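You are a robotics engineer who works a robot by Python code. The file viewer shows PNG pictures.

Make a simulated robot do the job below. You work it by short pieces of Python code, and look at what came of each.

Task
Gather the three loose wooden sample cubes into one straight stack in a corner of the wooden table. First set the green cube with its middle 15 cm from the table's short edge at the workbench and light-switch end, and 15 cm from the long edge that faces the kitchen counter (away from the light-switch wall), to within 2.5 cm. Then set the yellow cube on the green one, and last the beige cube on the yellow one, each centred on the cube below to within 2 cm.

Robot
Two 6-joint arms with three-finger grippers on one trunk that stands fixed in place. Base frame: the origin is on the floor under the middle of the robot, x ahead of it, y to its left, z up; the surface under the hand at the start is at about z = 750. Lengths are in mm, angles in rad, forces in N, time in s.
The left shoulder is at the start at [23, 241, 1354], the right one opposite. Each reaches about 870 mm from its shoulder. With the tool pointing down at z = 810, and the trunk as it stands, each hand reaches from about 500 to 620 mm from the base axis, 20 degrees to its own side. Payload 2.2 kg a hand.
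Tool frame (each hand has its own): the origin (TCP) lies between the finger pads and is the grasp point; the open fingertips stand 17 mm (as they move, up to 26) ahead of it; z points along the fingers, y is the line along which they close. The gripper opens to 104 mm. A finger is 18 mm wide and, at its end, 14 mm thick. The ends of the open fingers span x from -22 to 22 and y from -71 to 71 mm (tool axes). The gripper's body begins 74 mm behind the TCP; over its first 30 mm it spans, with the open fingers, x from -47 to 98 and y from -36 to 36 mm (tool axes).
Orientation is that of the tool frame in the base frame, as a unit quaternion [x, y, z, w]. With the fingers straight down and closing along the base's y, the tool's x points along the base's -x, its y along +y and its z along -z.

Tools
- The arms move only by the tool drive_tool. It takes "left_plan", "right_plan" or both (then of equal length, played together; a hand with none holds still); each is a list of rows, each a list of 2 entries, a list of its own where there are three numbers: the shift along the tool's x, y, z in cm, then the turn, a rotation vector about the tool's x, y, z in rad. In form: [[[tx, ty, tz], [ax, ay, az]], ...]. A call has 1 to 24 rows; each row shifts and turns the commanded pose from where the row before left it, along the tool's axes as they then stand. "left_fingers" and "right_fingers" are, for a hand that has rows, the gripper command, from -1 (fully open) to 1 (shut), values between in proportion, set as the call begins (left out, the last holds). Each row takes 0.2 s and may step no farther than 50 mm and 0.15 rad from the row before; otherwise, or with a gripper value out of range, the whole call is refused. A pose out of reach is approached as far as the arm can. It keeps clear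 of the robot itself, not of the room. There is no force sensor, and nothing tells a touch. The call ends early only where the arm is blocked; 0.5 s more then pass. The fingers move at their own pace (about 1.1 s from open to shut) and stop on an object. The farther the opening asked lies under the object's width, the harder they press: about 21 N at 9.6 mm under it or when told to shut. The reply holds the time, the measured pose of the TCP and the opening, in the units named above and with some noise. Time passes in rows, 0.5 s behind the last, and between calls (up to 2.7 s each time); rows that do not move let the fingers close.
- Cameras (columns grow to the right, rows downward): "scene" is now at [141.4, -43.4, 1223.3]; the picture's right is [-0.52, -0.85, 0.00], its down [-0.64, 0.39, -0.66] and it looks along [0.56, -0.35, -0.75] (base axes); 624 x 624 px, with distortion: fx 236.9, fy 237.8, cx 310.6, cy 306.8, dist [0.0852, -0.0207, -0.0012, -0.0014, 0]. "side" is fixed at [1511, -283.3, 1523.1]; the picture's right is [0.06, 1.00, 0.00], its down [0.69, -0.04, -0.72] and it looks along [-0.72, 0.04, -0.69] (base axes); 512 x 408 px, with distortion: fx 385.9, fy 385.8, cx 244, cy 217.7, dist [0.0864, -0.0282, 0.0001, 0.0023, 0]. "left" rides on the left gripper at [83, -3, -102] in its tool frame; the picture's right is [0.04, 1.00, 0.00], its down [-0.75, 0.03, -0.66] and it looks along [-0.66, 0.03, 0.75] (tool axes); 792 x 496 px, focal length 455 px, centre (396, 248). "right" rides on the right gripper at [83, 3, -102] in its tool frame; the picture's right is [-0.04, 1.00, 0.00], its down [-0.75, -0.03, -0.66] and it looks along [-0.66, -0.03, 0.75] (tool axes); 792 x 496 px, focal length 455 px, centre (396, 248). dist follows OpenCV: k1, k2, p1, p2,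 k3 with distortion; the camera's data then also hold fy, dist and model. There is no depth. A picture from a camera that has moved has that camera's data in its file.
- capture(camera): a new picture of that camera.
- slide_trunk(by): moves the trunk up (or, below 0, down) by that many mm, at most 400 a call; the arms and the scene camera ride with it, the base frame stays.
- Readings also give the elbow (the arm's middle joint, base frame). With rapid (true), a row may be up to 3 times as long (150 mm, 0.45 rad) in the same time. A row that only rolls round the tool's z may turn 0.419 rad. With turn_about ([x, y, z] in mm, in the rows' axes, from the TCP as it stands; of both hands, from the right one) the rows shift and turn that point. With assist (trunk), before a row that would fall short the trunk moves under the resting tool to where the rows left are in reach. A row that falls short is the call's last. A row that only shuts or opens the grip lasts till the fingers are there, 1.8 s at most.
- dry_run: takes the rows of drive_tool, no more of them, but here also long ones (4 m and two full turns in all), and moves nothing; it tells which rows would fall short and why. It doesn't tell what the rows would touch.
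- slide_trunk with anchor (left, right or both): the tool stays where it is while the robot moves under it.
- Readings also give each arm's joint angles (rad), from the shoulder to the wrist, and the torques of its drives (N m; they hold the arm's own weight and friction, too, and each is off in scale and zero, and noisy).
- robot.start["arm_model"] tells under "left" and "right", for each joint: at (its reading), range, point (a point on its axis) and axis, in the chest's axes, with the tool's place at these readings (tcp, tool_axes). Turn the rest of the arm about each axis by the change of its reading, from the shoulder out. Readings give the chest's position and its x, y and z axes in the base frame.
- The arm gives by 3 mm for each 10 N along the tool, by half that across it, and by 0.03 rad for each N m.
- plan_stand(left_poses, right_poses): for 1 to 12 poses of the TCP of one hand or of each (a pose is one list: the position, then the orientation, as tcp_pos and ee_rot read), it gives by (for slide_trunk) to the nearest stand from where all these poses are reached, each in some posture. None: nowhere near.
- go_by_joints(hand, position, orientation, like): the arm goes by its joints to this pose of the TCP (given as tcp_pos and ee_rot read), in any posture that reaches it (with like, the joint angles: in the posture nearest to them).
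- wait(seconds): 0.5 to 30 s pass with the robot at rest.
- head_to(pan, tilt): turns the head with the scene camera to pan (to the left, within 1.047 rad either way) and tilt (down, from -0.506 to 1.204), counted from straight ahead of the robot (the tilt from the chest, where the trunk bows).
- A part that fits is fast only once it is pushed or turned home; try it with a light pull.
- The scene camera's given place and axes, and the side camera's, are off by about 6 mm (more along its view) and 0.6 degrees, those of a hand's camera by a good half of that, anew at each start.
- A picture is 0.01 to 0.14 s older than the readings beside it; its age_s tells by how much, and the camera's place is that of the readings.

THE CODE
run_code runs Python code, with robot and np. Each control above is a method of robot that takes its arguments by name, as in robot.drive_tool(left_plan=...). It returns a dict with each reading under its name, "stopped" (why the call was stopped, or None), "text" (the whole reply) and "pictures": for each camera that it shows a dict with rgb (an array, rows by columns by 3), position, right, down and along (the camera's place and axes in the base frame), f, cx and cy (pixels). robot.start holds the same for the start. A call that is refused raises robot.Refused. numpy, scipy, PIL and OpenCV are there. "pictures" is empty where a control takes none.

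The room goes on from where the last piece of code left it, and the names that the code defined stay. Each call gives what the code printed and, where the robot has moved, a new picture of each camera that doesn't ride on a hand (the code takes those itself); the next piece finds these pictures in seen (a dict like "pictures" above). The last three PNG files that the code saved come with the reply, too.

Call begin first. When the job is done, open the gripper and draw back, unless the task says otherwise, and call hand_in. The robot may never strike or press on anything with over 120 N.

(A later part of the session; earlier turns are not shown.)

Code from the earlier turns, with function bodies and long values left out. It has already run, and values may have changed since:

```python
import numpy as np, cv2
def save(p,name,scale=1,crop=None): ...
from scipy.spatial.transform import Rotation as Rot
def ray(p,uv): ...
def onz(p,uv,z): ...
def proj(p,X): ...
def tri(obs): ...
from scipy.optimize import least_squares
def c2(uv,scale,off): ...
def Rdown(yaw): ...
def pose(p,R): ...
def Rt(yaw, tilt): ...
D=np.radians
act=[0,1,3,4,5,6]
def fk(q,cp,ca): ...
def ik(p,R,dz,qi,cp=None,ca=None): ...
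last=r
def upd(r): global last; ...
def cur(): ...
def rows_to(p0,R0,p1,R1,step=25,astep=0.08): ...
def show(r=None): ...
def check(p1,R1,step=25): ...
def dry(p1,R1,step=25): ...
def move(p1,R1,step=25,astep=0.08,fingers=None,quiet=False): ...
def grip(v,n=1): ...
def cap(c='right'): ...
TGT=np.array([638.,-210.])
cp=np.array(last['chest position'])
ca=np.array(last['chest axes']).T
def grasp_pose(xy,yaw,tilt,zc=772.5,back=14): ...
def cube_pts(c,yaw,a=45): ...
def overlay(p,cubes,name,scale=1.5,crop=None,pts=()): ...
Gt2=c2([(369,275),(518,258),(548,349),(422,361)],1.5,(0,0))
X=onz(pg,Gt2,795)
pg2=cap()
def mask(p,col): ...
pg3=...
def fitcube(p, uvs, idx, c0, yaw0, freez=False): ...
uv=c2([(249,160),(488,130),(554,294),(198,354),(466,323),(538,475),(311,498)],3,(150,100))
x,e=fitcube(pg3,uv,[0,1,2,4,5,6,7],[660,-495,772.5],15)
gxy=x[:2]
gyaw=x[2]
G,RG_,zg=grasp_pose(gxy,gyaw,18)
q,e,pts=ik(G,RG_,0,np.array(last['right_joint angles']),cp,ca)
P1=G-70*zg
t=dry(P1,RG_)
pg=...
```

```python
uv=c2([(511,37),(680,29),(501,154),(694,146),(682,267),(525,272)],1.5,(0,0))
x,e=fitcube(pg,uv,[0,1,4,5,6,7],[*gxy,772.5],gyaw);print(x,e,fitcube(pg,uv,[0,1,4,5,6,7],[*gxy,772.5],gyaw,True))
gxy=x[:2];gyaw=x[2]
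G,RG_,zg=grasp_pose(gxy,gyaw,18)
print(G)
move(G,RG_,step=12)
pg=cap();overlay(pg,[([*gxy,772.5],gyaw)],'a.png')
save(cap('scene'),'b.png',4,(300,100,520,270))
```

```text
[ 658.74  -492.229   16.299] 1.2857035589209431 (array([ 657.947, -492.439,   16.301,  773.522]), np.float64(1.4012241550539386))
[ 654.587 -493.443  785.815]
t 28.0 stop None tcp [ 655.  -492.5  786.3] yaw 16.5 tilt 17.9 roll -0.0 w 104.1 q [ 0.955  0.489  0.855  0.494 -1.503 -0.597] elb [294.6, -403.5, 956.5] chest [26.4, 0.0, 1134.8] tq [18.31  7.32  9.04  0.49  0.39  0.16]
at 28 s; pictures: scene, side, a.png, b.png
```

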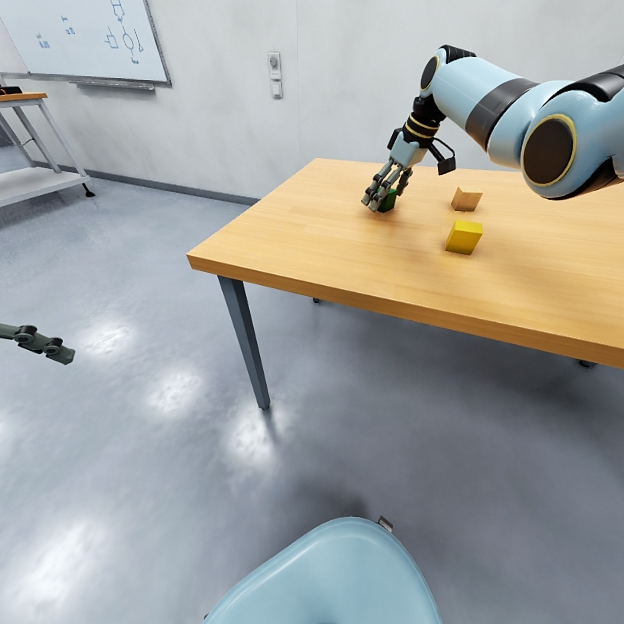

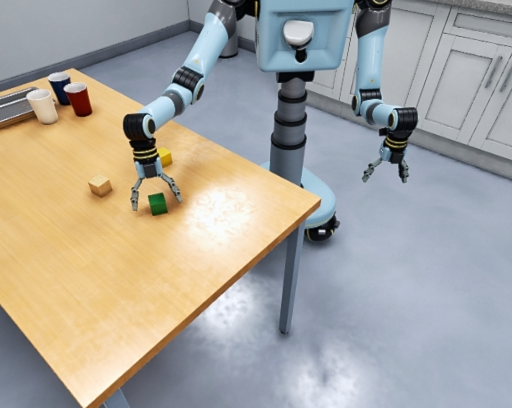

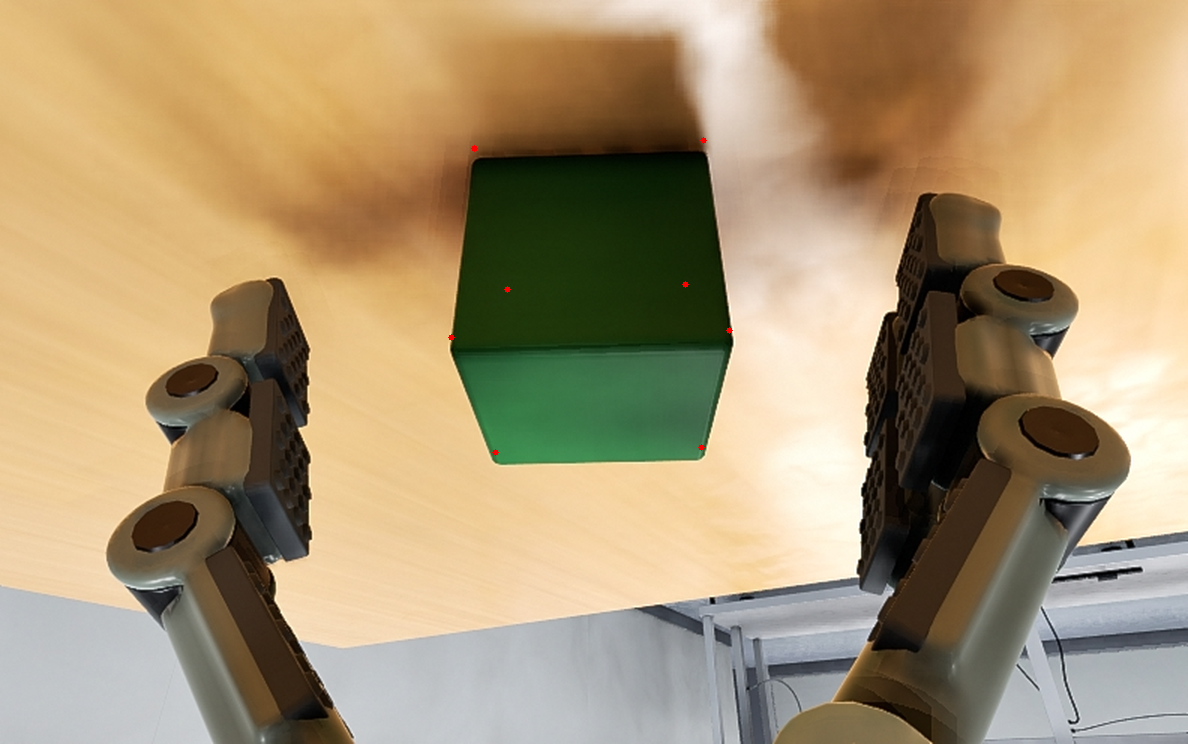

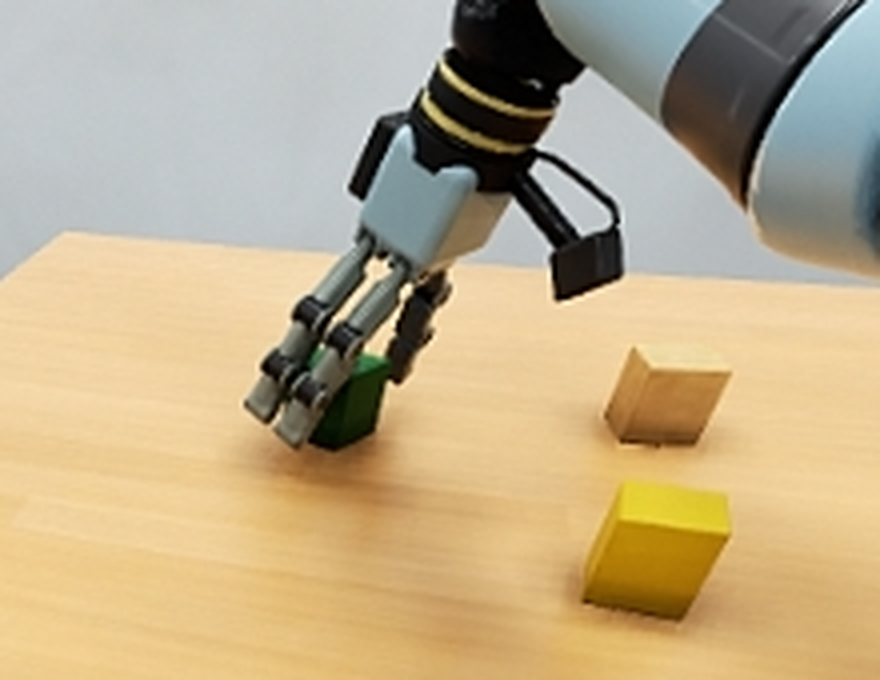

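```python
upd(robot.wait(seconds=0.5))
pg_open=cap();print(mask(pg,'g')[1:],mask(pg_open,'g')[1:])
grip(1.0);upd(robot.wait(seconds=0.5));show()
pg_closed=cap();save(pg_closed,'a.png',1.5)
Gp,GR=cur()
if 38<last['right_width']<50:
    move(Gp+[0,0,60],GR,step=15)
    upd(robot.wait(seconds=0.5))
    pg_up=cap();save(pg_up,'b.png',1.5)
    print(mask(pg_closed,'g')[1:],mask(pg_up,'g')[1:])
```

```text
(array([  302,   108,   185,   201, 30564], dtype=int32), array([389.099, 202.916])) (array([  303,   105,   185,   203, 30581], dtype=int32), array([389.931, 200.754]))
t 30.5 stop None tcp [ 654.7 -493.8  785.7] yaw 16.6 tilt 18.2 roll 0.3 w 44.7 q [ 0.958  0.492  0.85   0.503 -1.503 -0.599] elb [294.0, -403.5, 956.7] chest [26.6, -0.1, 1134.7] tq [18.73  6.49  9.4   0.51  0.55  0.08]
t 31.0 stop None tcp [ 654.8 -493.7  785.7] yaw 16.6 tilt 18.2 roll 0.3 w 44.7 q [ 0.958  0.492  0.85   0.503 -1.503 -0.599] elb [294.0, -403.5, 956.7] chest [26.6, -0.1, 1134.7] tq [18.84  6.57  9.48  0.47  0.51  0.12]
t 32.3 stop None tcp [ 655.8 -492.5  848. ] yaw 16.5 tilt 18.1 roll 0.4 w 44.7 q [ 1.012  0.511  0.944  0.503 -1.644 -0.559] elb [300.7, -409.3, 970.4] chest [26.7, -0.2, 1134.7] tq [18.53  6.48  9.13  0.46  0.62  0.08]
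(array([  295,   104,   184,   203, 29424], dtype=int32), array([383.141, 198.418])) (array([  296,   100,   183,   208, 29244], dtype=int32), array([383.052, 195.329]))
at 33 s; pictures: scene, side, a.png, b.png
```

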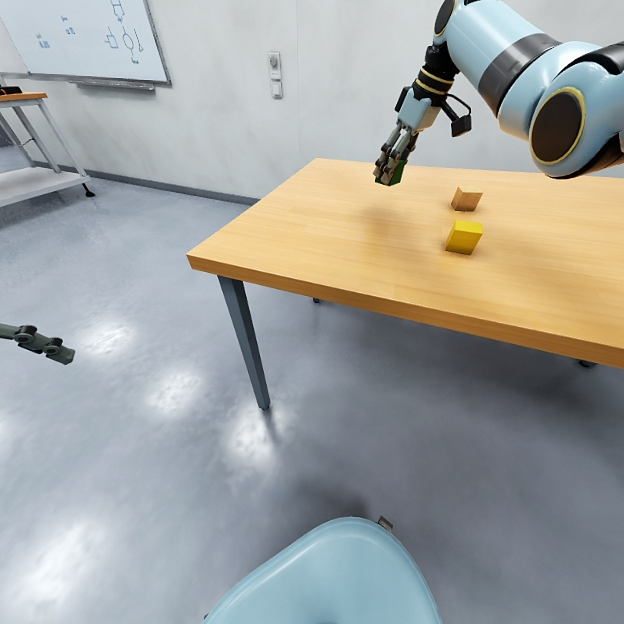

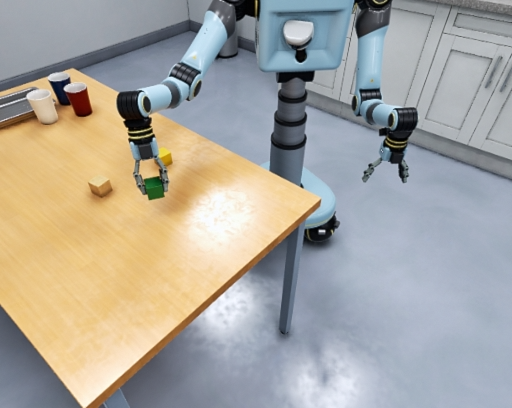

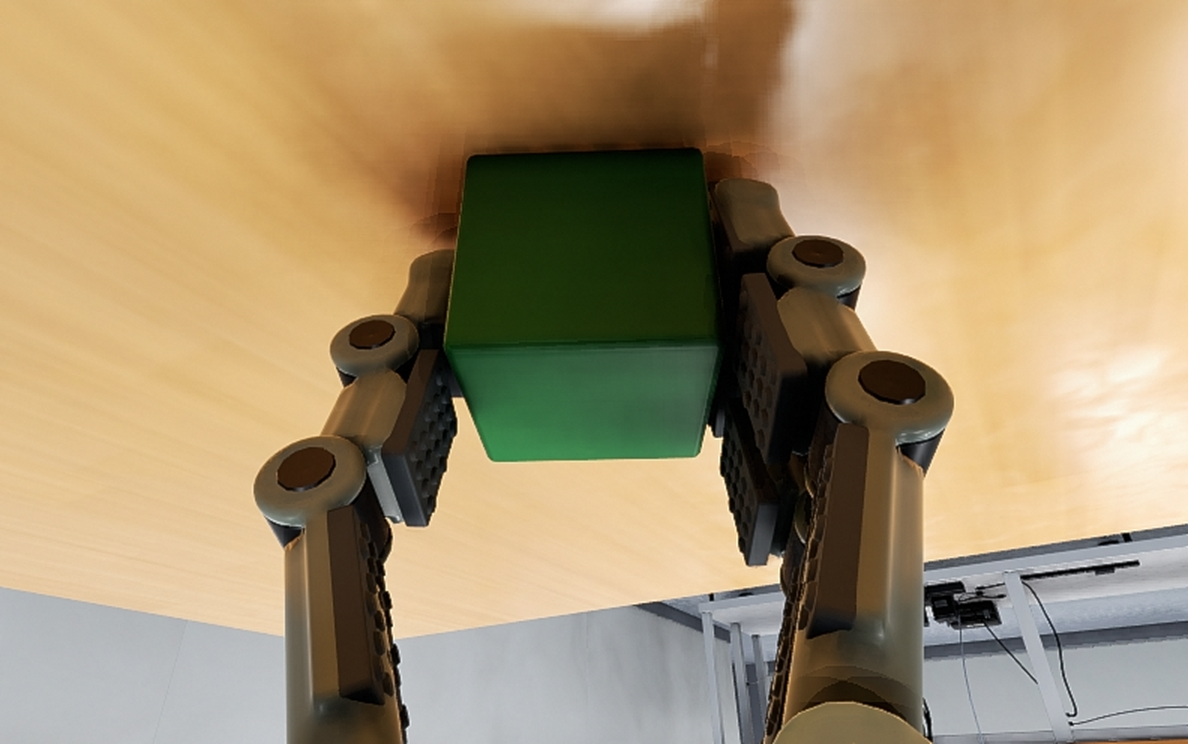

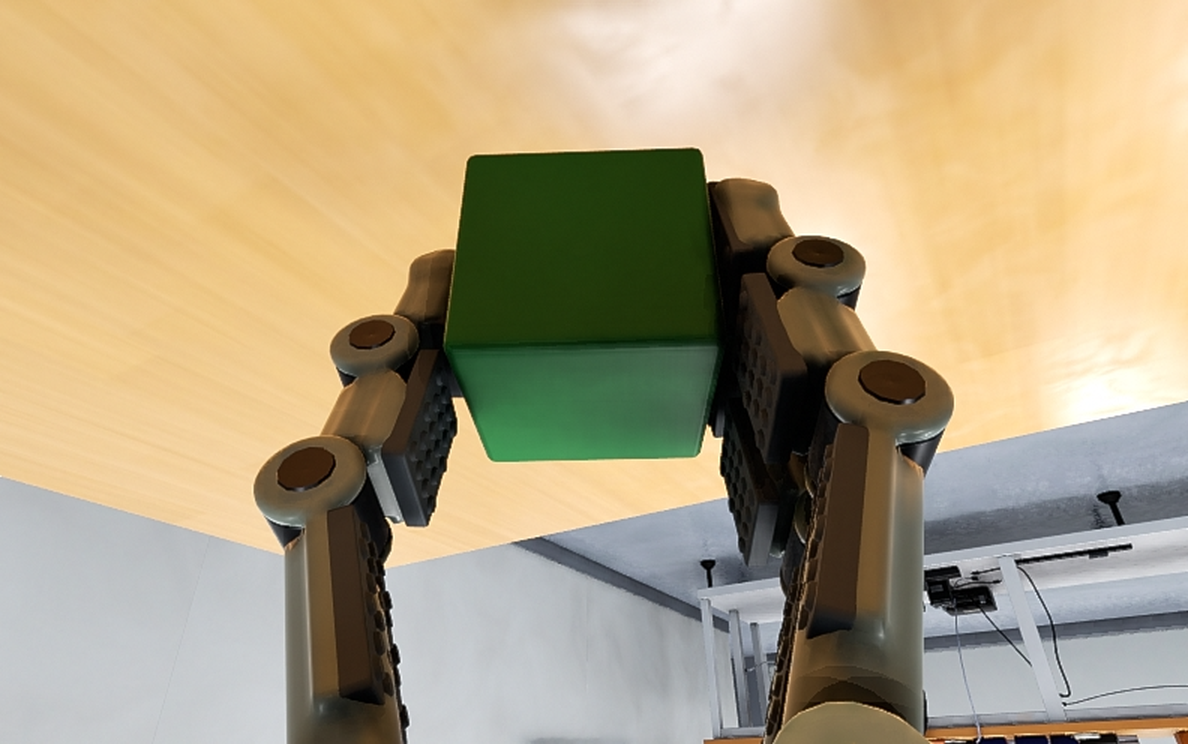

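```python
uv=c2([(467,155),(702,147),(443,348),(722,342),(699,458),(490,462)],1.5,(0,0))
x,e=fitcube(pg_closed,uv,[0,1,4,5,6,7],[*gxy,772.5],gyaw);print(x,e,fitcube(pg_closed,uv,[0,1,4,5,6,7],[*gxy,772.5],gyaw,True))
def inhand(x,z,Gp,GR):
    return GR.inv().apply(np.array([x[0],x[1],z])-Gp), GR.inv()*Rot.from_euler('z',D(x[2]))
offg,Rrelg=inhand(x,772.5,Gp,GR);print(offg)
for yw in (0,45,-45):
  for tl,z in ((18,786),(18,850),(22,831),(22,900),(24,876),(24,930),(24,960)):
    q,e,pts=ik(np.array([*TGT,z]),Rt(D(yw),D(tl)),0,np.array(last['right_joint angles']),cp,ca)
    print(yw,tl,z,round(e,1),q[act].round(2),pts[3].round())
```

```text
[ 660.896 -492.215   15.965] 4.314923559190788 (array([ 658.291, -492.87 ,   15.985,  774.815]), np.float64(2.4081348747758966))
[-1.835 -0.377 14.495]
0 18 786 0.0 [ 0.74 -0.07  1.38 -0.07 -1.71  0.01] [ 274. -216.  877.]
0 18 850 0.0 [ 0.82 -0.08  1.45 -0.07 -1.86  0.01] [ 295. -215.  896.]
0 22 831 0.0 [ 0.75 -0.08  1.5  -0.08 -1.77  0.01] [ 277. -214.  879.]
0 22 900 0.0 [ 0.86 -0.08  1.55 -0.08 -1.92  0.  ] [ 304. -213.  906.]
0 24 876 0.0 [ 0.8  -0.08  1.57 -0.08 -1.85  0.  ] [ 289. -213.  891.]
0 24 930 0.0 [ 0.89 -0.08  1.59 -0.08 -1.96 -0.  ] [ 311. -212.  915.]
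0 24 960 2.7 [ 0.95 -0.09  1.59 -0.09 -2.01 -0.  ] [ 323. -212.  930.]
45 18 786 0.0 [ 0.79  0.03  1.28  0.25 -1.75 -0.73] [ 289. -252.  889.]
45 18 850 0.0 [ 0.87  0.03  1.36  0.26 -1.9  -0.69] [ 307. -253.  909.]
45 22 831 0.0 [ 0.81  0.06  1.39  0.33 -1.82 -0.69] [ 293. -261.  894.]
45 22 900 0.0 [ 0.92  0.06  1.43  0.35 -1.96 -0.64] [ 316. -262.  921.]
45 24 876 0.0 [ 0.86  0.07  1.44  0.38 -1.89 -0.65] [ 304. -266.  906.]
45 24 930 0.0 [ 0.95  0.07  1.46  0.39 -1.99 -0.61] [ 324. -266.  931.]
45 24 960 8.7 [ 1.    0.08  1.47  0.42 -2.01 -0.59] [ 332. -269.  943.]
-45 18 786 0.0 [ 0.8  -0.17  1.26 -0.37 -1.74  0.77] [ 288. -185.  895.]
-45 18 850 0.0 [ 0.88 -0.17  1.33 -0.39 -1.89  0.73] [ 305. -182.  914.]
-45 22 831 0.0 [ 0.82 -0.2   1.35 -0.46 -1.8   0.73] [ 291. -173.  901.]
-45 22 900 0.0 [ 0.92 -0.21  1.4  -0.48 -1.94  0.68] [ 313. -171.  927.]
-45 24 876 0.0 [ 0.87 -0.22  1.41 -0.51 -1.87  0.69] [ 300. -167.  913.]
-45 24 930 0.0 [ 0.96 -0.22  1.43 -0.52 -1.98  0.65] [ 319. -166.  938.]
-45 24 960 4.6 [ 1.01 -0.23  1.43 -0.54 -2.01  0.63] [ 328. -164.  952.]
at 33 s; pictures: none, as the robot has not moved
```

```python
def place_pose(c,yaw,off,Rrel):
    R=Rot.from_euler('z',D(yaw))*Rrel.inv()
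    return np.array(c)-R.apply(off),R
PG,PGR=place_pose([*TGT,772.5],45,offg,Rrelg);print(PG)
P1=PG+[0,0,60]
check(P1,PGR);t=dry(P1,PGR)
if 'every row' in t:
    move(P1,PGR,step=22)
    upd(robot.wait(seconds=0.5));show()
    ph=cap()
    C0=np.array([638,2,750.]);u1=np.array([.7071,-.7071,0]);u2=np.array([-.7071,-.7071,0])
    overlay(ph,[],'a.png',pts=[C0,C0+100*u1,C0+200*u1,C0+300*u1,C0+50*u2,C0+100*u2])
```

```text
[ 633.391 -214.257  785.7  ]
   0.0 [ 0.94  0.45  1.1   0.5  -1.72 -0.55] [ 297. -389.  950.]
   0.0 [ 0.9   0.37  1.22  0.48 -1.78 -0.56] [ 297. -364.  932.]
   0.0 [ 0.87  0.27  1.3   0.43 -1.83 -0.6 ] [ 299. -333.  918.]
   0.0 [ 0.86  0.16  1.35  0.36 -1.87 -0.64] [ 302. -297.  909.]
   0.0 [ 0.86  0.05  1.38  0.29 -1.9  -0.7 ] [ 303. -258.  904.]
every row is in reach
t 35.9 stop None tcp [ 634.3 -213.6  843.2] yaw 45.3 tilt 18.3 roll 0.1 w 44.7 q [ 0.855  0.045  1.375  0.279 -1.897 -0.695] elb [303.6, -253.5, 904.2] chest [26.6, -0.2, 1134.7] tq [18.41  0.04  8.52  0.63  0.53  0.13]
t 36.4 stop None tcp [ 634.4 -213.5  843.5] yaw 45.2 tilt 18.2 roll 0.1 w 44.7 q [ 0.855  0.045  1.375  0.279 -1.899 -0.695] elb [303.2, -255.6, 905.2] chest [26.6, 0.1, 1134.7] tq [18.97 -0.05  8.91  0.47  0.47  0.08]
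at 36 s; pictures: scene, side, a.png
```

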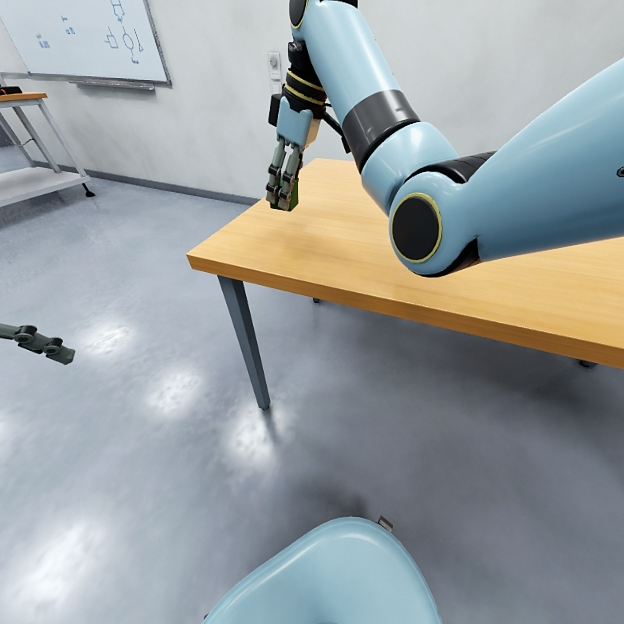

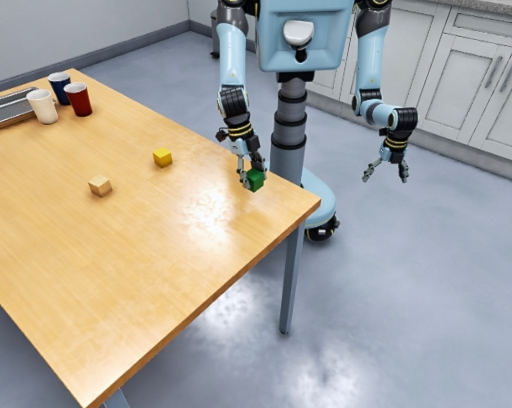

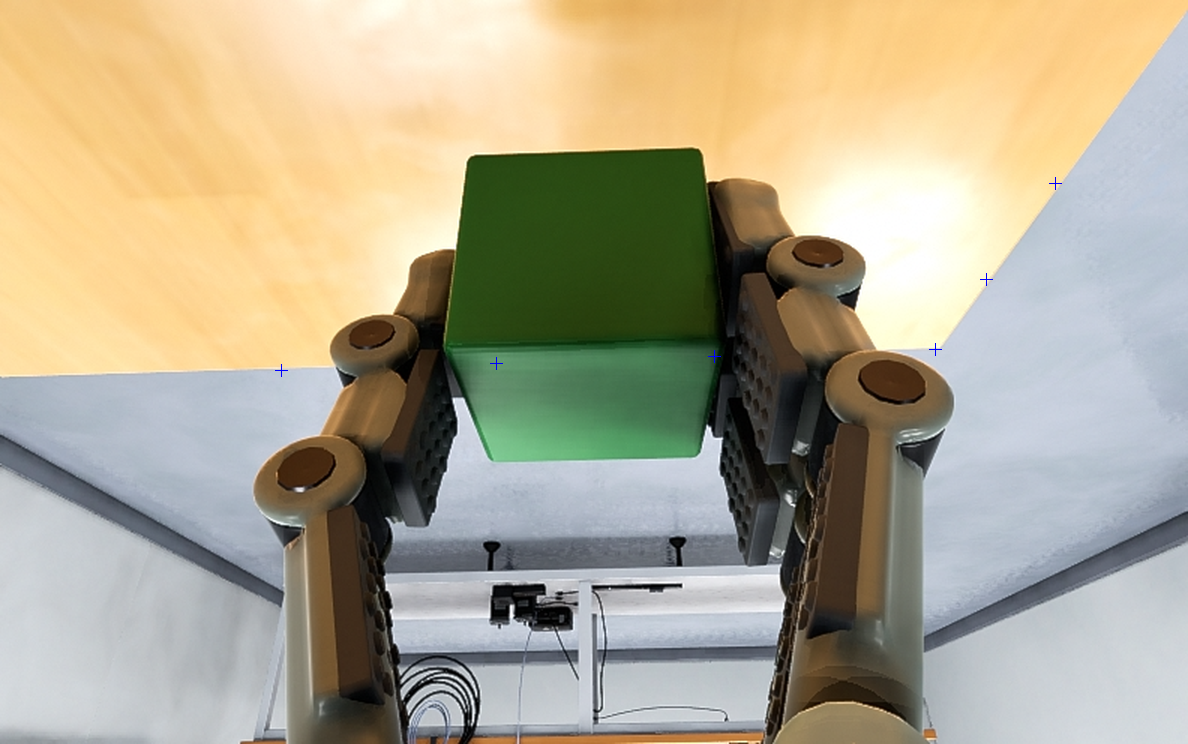

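```python
move(PG+[0,0,10],PGR,step=12)
upd(robot.wait(seconds=0.5));show()
move(PG+[0,0,-0.3],PGR,step=3)
upd(robot.wait(seconds=0.5));show()
ph=cap();save(ph,'a.png',1.5);print(mask(ph,'g')[1:])
save(cap('side'),'b.png',6,(200,130,330,230))
```

```text
t 37.7 stop None tcp [ 630.9 -214.6  795.3] yaw 45.7 tilt 18.1 roll 0.2 w 44.7 q [ 0.791  0.047  1.328  0.276 -1.794 -0.731] elb [287.8, -258.3, 887.7] chest [26.5, 0.2, 1134.7] tq [18.13  0.07  9.45  0.55  0.48  0.13]
t 38.2 stop None tcp [ 630.9 -214.6  795.3] yaw 45.5 tilt 18.0 roll 0.2 w 44.7 q [ 0.791  0.047  1.328  0.276 -1.794 -0.731] elb [287.8, -258.3, 887.7] chest [26.6, 0.1, 1134.7] tq [18.41 -0.05  9.24  0.61  0.49  0.11]
t 39.3 stop None tcp [ 634.9 -215.8  786.2] yaw 45.5 tilt 18.0 roll 0.2 w 44.7 q [ 0.791  0.047  1.3    0.274 -1.766 -0.738] elb [284.0, -257.3, 887.3] chest [26.5, 0.1, 1134.8] tq [17.35 -0.06  9.15  0.49  0.49  0.1 ]
t 39.8 stop None tcp [ 634.8 -215.7  786.1] yaw 45.8 tilt 18.1 roll 0.2 w 44.7 q [ 0.789  0.047  1.3    0.272 -1.766 -0.74 ] elb [284.0, -257.3, 887.3] chest [26.5, 0.1, 1134.7] tq [18.21 -0.08  9.04  0.59  0.4   0.03]
(array([  295,   103,   187,   180, 23713], dtype=int32), array([393.165, 177.523]))
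at 40 s; pictures: scene, side, a.png, b.png
```

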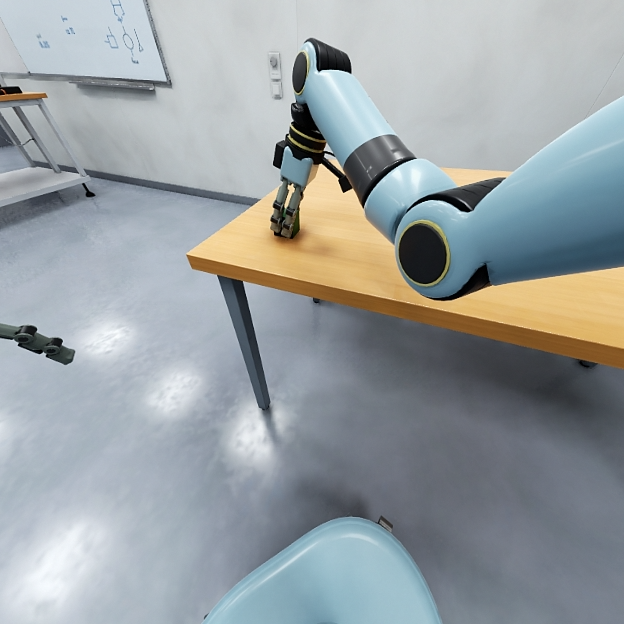

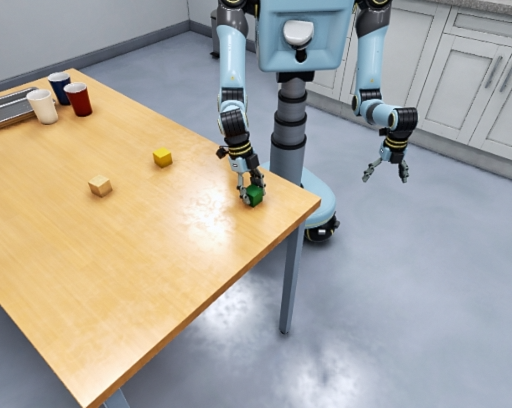

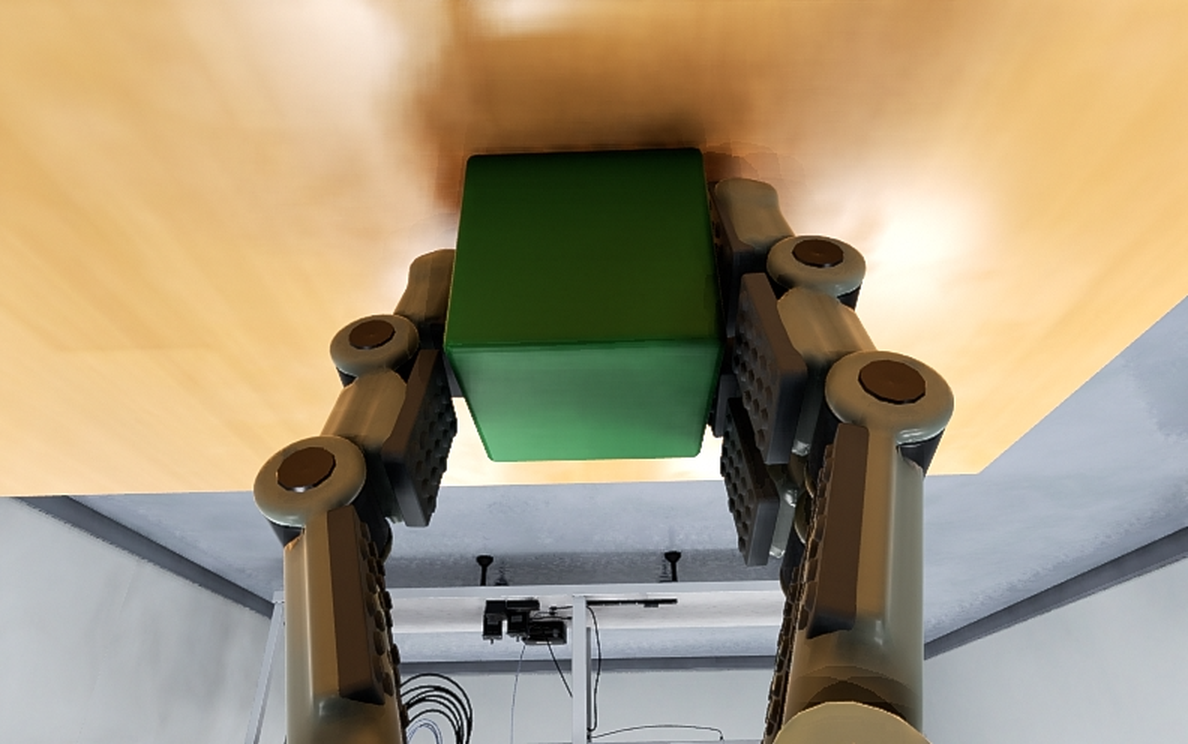

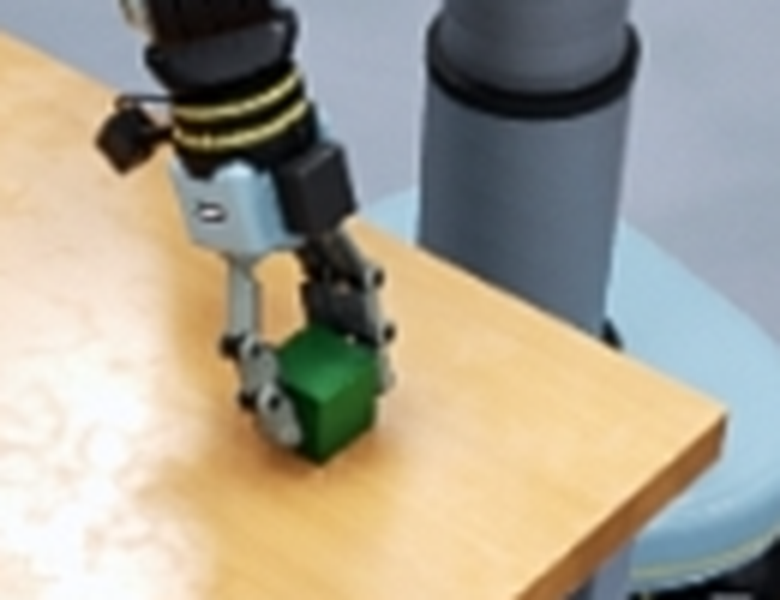

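```python
grip(-1.0)
p0,R0=cur();zt=R0.as_matrix()[:,2]
move(p0-80*zt+R0.apply([15,0,0]),R0,step=16)
upd(robot.wait(seconds=1.0));show()
pg_set=cap();overlay(pg_set,[([*TGT,772.5],45)],'a.png',pts=[C0,C0+100*u1,C0+200*u1,C0+300*u1,C0+50*u2,C0+100*u2])
```

```text
t 40.7 stop None tcp [ 636.  -214.9  786.6] yaw 45.7 tilt 18.0 roll 0.1 w 103.9 q [ 0.792  0.045  1.293  0.272 -1.765 -0.74 ] elb [288.4, -259.1, 886.9] chest [26.5, 0.1, 1134.7] tq [17.97  0.91  9.17  0.57  0.34  0.09]
t 42.3 stop None tcp [ 607.6 -241.   857.4] yaw 45.7 tilt 18.1 roll 0.1 w 104.2 q [ 0.81   0.124  1.503  0.365 -1.981 -0.681] elb [290.4, -285.8, 895.6] chest [26.4, 0.0, 1134.8] tq [17.64  1.42  8.19  0.52  0.43  0.13]
t 43.3 stop None tcp [ 608.  -240.7  857. ] yaw 45.7 tilt 18.0 roll 0.1 w 103.5 q [ 0.812  0.122  1.499  0.365 -1.981 -0.682] elb [289.7, -281.9, 896.9] chest [26.5, 0.1, 1134.7] tq [17.49  1.3   8.53  0.52  0.49  0.13]
at 43 s; pictures: scene, side, a.png
```

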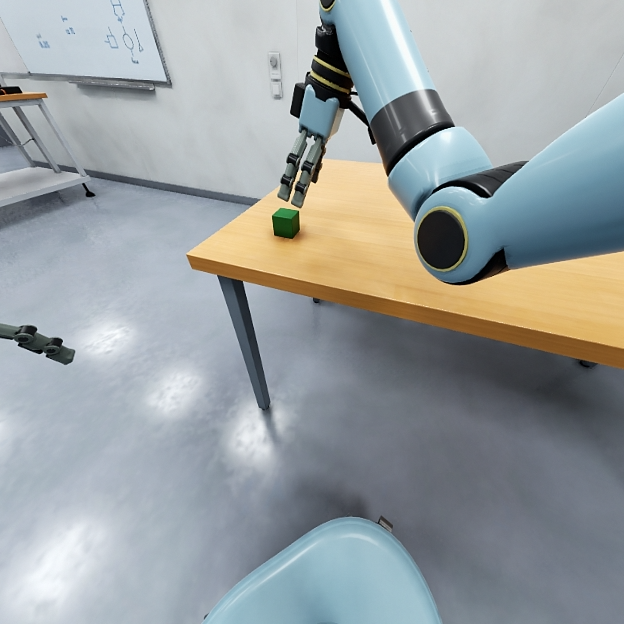

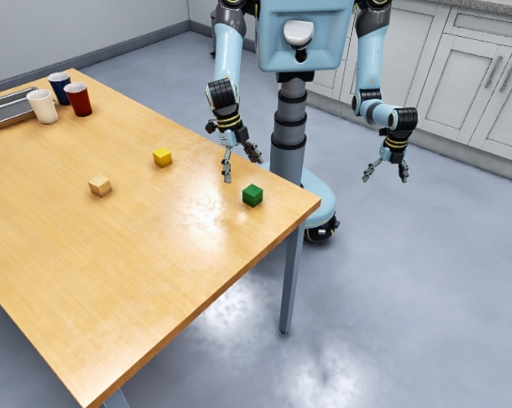

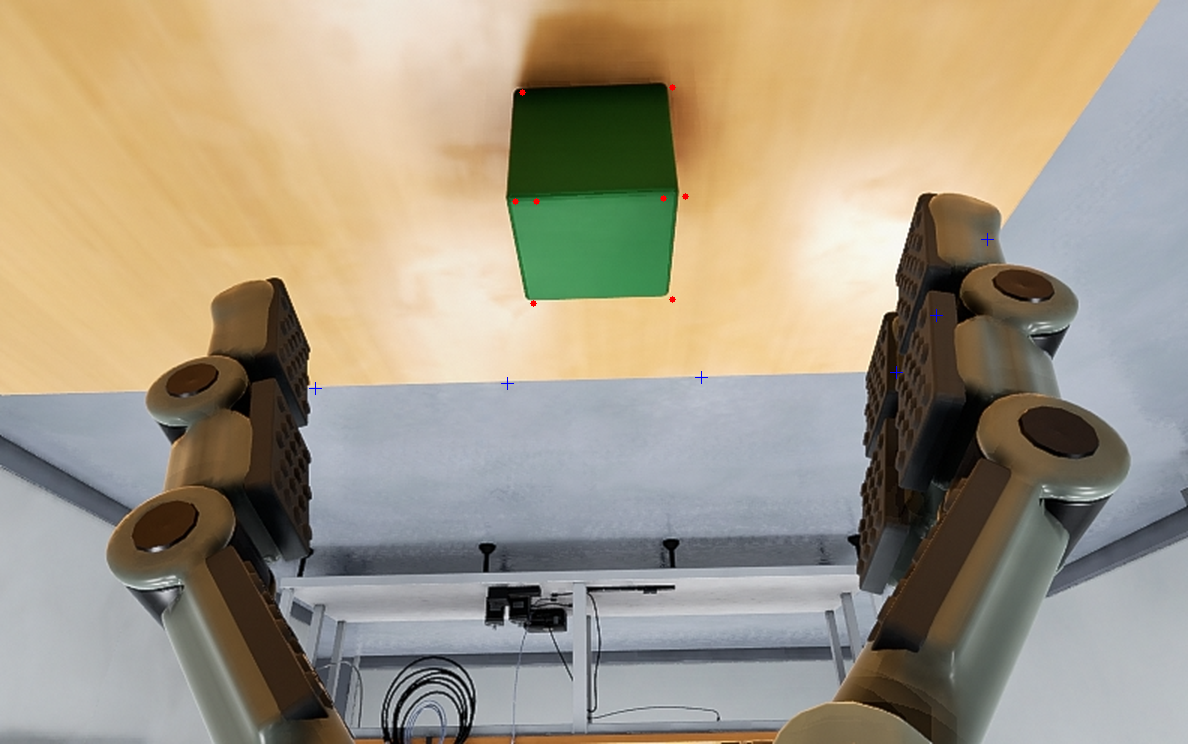

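```python
uv=c2([(514,88),(667,82),(506,198),(679,191),(668,296),(526,300)],1.5,(0,0))
xg,e=fitcube(pg_set,uv,[0,1,4,5,6,7],[*TGT,772.5],45);print(xg,e)
def dline(P,A,B):
    d=(B-A)[:2];d=d/np.linalg.norm(d);v=np.array(P[:2])-A[:2];return abs(d[0]*v[1]-d[1]*v[0])
E=onz(pg_set,c2([(0,395),(860,373),(1159,0),(1003,224)],1.5,(0,0)),750)
print('short',dline(xg,E[0],E[1]),'long',dline(xg,E[2],E[3]))
yxy=np.array([424.5,-499.]);yyaw=-50
Y,RY,zy=grasp_pose(yxy,yyaw,22,back=15)
W=[560,-390,880];RW=Rt(0,D(24))
check(W,RW);t=dry(W,RW)
if 'every row' in t:
    move(W,RW,step=22)
    P1=Y-75*zy
    check(P1,RY);t=dry(P1,RY)
    if 'every row' in t:
        move(P1,RY,step=22)
        upd(robot.wait(seconds=1.0));show()
        py=cap();overlay(py,[([*yxy,772.5],yyaw)],'a.png')
```

```text
[ 638.086 -212.44    45.316] 0.8518992025125272
short 151.0258853682238 long 153.60953179318022
   0.0 [ 0.76  0.19  1.59  0.4  -1.97 -0.53] [ 277. -307.  886.]
   0.0 [ 0.72  0.27  1.66  0.45 -1.95 -0.37] [ 263. -333.  881.]
   0.0 [ 0.68  0.35  1.72  0.48 -1.92 -0.21] [ 248. -359.  880.]
   0.0 [ 0.64  0.44  1.77  0.52 -1.89 -0.04] [ 232. -386.  882.]
   0.0 [ 0.6   0.52  1.81  0.55 -1.86  0.12] [ 217. -412.  888.]
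every row is in reach
t 46.0 stop None tcp [ 561.7 -392.   878.7] yaw 0.4 tilt 23.9 roll 0.0 w 103.5 q [ 0.611  0.527  1.798  0.555 -1.859  0.115] elb [213.6, -414.2, 888.7] chest [26.6, 0.1, 1134.7] tq [14.56  7.28  6.9   0.15  0.68  0.09]
   0.0 [ 0.52  0.61  1.9   0.57 -1.86  0.33] [ 188. -437.  888.]
   0.0 [ 0.42  0.7   1.99  0.6  -1.87  0.56] [ 159. -463.  895.]
   0.0 [ 0.33  0.82  2.07  0.65 -1.85  0.81] [ 129. -492.  912.]
   0.0 [ 0.22  0.96  2.13  0.73 -1.81  1.07] [ 100. -523.  942.]
   0.0 [ 0.08  1.17  2.18  0.84 -1.72  1.37] [  73. -556.  997.]
every row is in reach
t 48.9 stop None tcp [ 402.7 -472.5  856.8] yaw -50.2 tilt 22.1 roll 0.3 w 103.5 q [ 0.068  1.189  2.189  0.848 -1.7    1.393] elb [69.4, -560.3, 1005.9] chest [26.6, -0.1, 1134.7] tq [ 6.55 12.91  4.33 -0.36  0.33  0.17]
t 49.9 stop None tcp [ 402.6 -472.5  856.8] yaw -50.1 tilt 22.0 roll 0.2 w 103.5 q [ 0.068  1.187  2.187  0.85  -1.7    1.391] elb [73.6, -559.5, 1003.2] chest [26.4, -0.1, 1134.7] tq [ 6.86 12.53  4.11 -0.44  0.24  0.09]
at 50 s; pictures: scene, side, a.png
```

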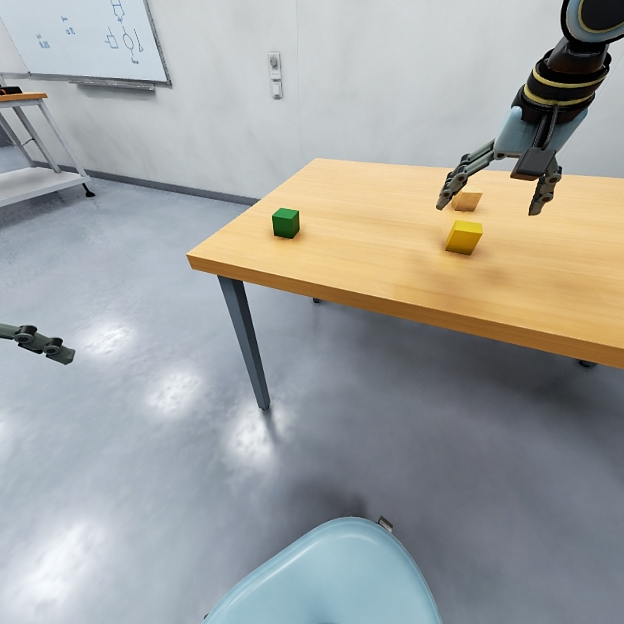

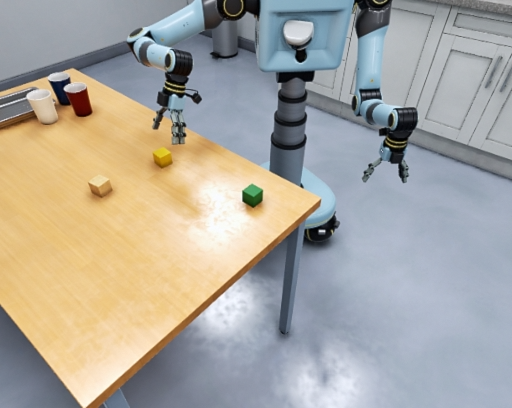

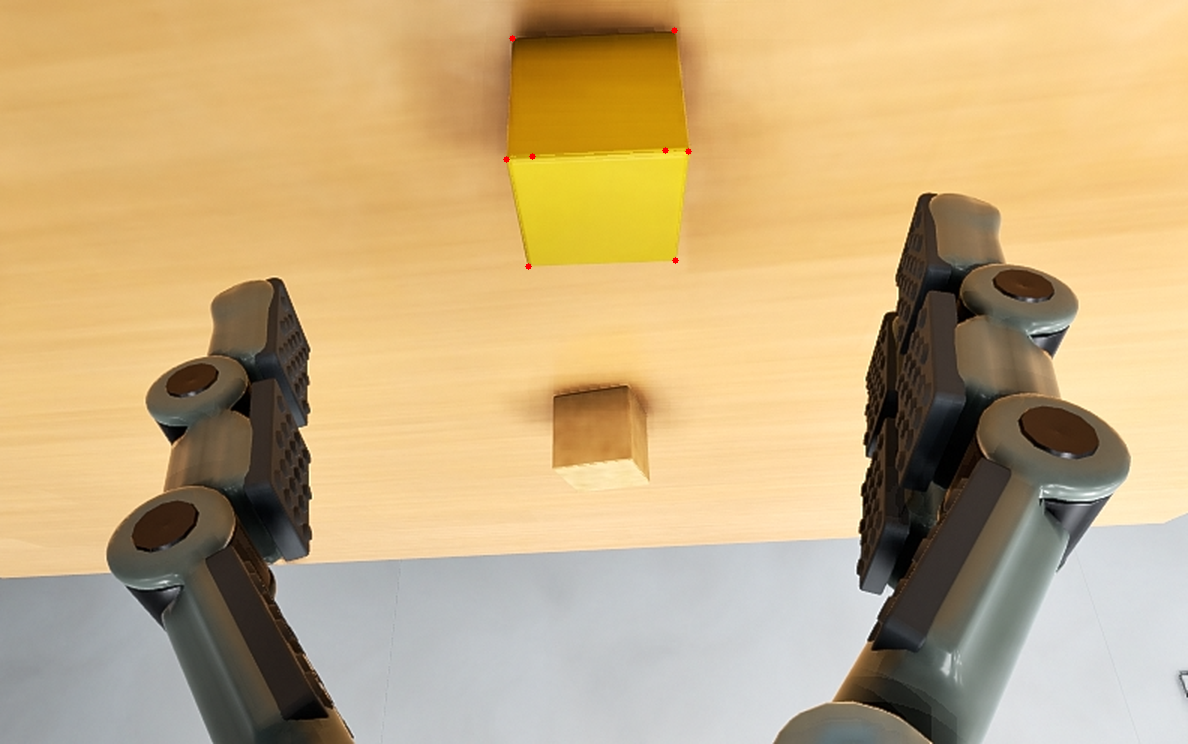

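```python
print(Y)
move(Y+[0,0,0.5],RY,step=12)
upd(robot.wait(seconds=0.6));show()
py=cap();overlay(py,[([*yxy,772.5],yyaw)],'a.png')
```

```text
[ 420.888 -494.696  786.408]
t 51.6 stop None tcp [ 420.7 -496.3  787.5] yaw -50.1 tilt 22.0 roll -0.3 w 103.5 q [ 0.059  0.96   2.012  0.627 -1.648  1.187] elb [68.2, -523.4, 932.9] chest [26.6, -0.1, 1134.7] tq [ 6.82 13.01  5.79 -0.4   0.42  0.16]
t 52.2 stop None tcp [ 420.3 -496.2  787.8] yaw -50.1 tilt 22.2 roll -0.3 w 103.5 q [ 0.058  0.962  2.014  0.625 -1.646  1.189] elb [67.5, -524.3, 935.1] chest [26.4, 0.0, 1134.8] tq [ 7.29 13.15  5.79 -0.36  0.4   0.11]
at 52 s; pictures: scene, side, a.png
```

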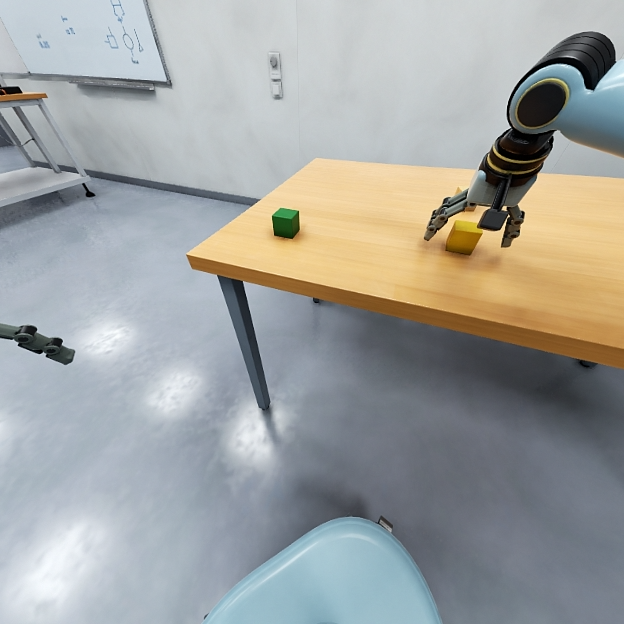

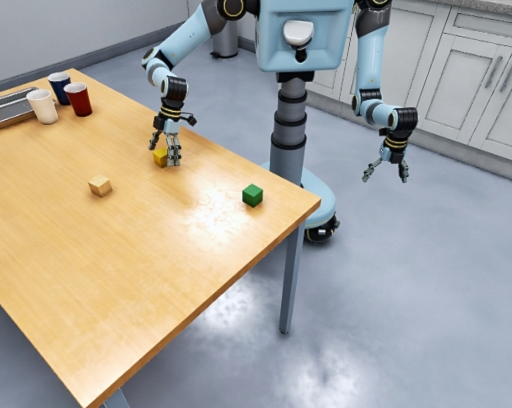

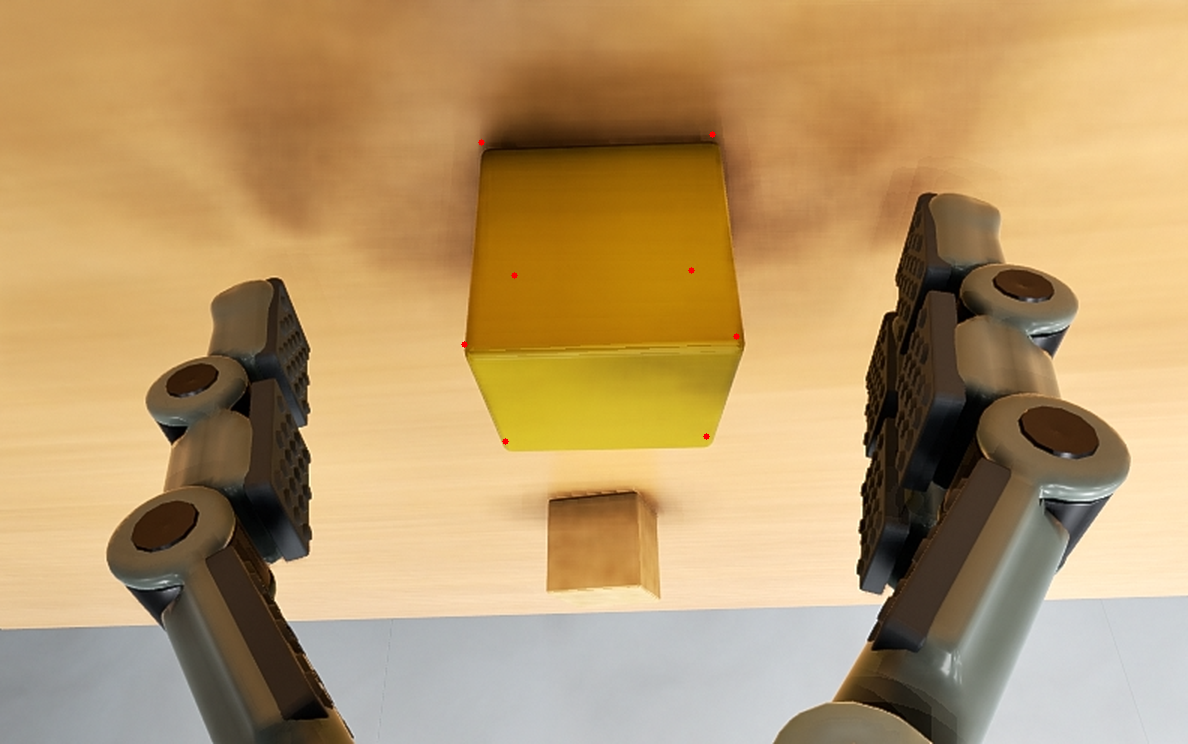

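```python
grip(1.0);upd(robot.wait(seconds=0.5));show()
py_closed=cap();save(py_closed,'a.png',1.5)
Yp,YR=cur()
if 38<last['right_width']<50:
    move(Yp+[0,0,70],YR,step=15)
    upd(robot.wait(seconds=0.5))
    py_up=cap();save(py_up,'b.png',1.5)
```

```text
t 53.5 stop None tcp [ 420.4 -496.2  787.2] yaw -50.1 tilt 22.0 roll -0.3 w 44.6 q [ 0.059  0.958  2.012  0.623 -1.648  1.185] elb [66.9, -521.5, 935.4] chest [26.3, 0.0, 1134.8] tq [ 7.12 12.08  5.79 -0.48  0.44  0.07]
t 54.0 stop None tcp [ 420.4 -496.2  787.2] yaw -50.1 tilt 22.0 roll -0.3 w 44.6 q [ 0.059  0.958  2.012  0.623 -1.648  1.185] elb [66.9, -521.5, 935.4] chest [26.3, 0.0, 1134.8] tq [ 7.04 13.11  5.56 -0.37  0.4   0.15]
t 55.5 stop None tcp [ 420.1 -496.1  857.7] yaw -50.1 tilt 21.9 roll -0.3 w 44.6 q [ 0.131  1.143  2.087  0.829 -1.71   1.281] elb [82.9, -556.5, 990.7] chest [26.4, -0.2, 1134.7] tq [ 8.32 13.55  4.34 -0.55  0.21  0.16]
at 56 s; pictures: scene, side, a.png, b.png
```

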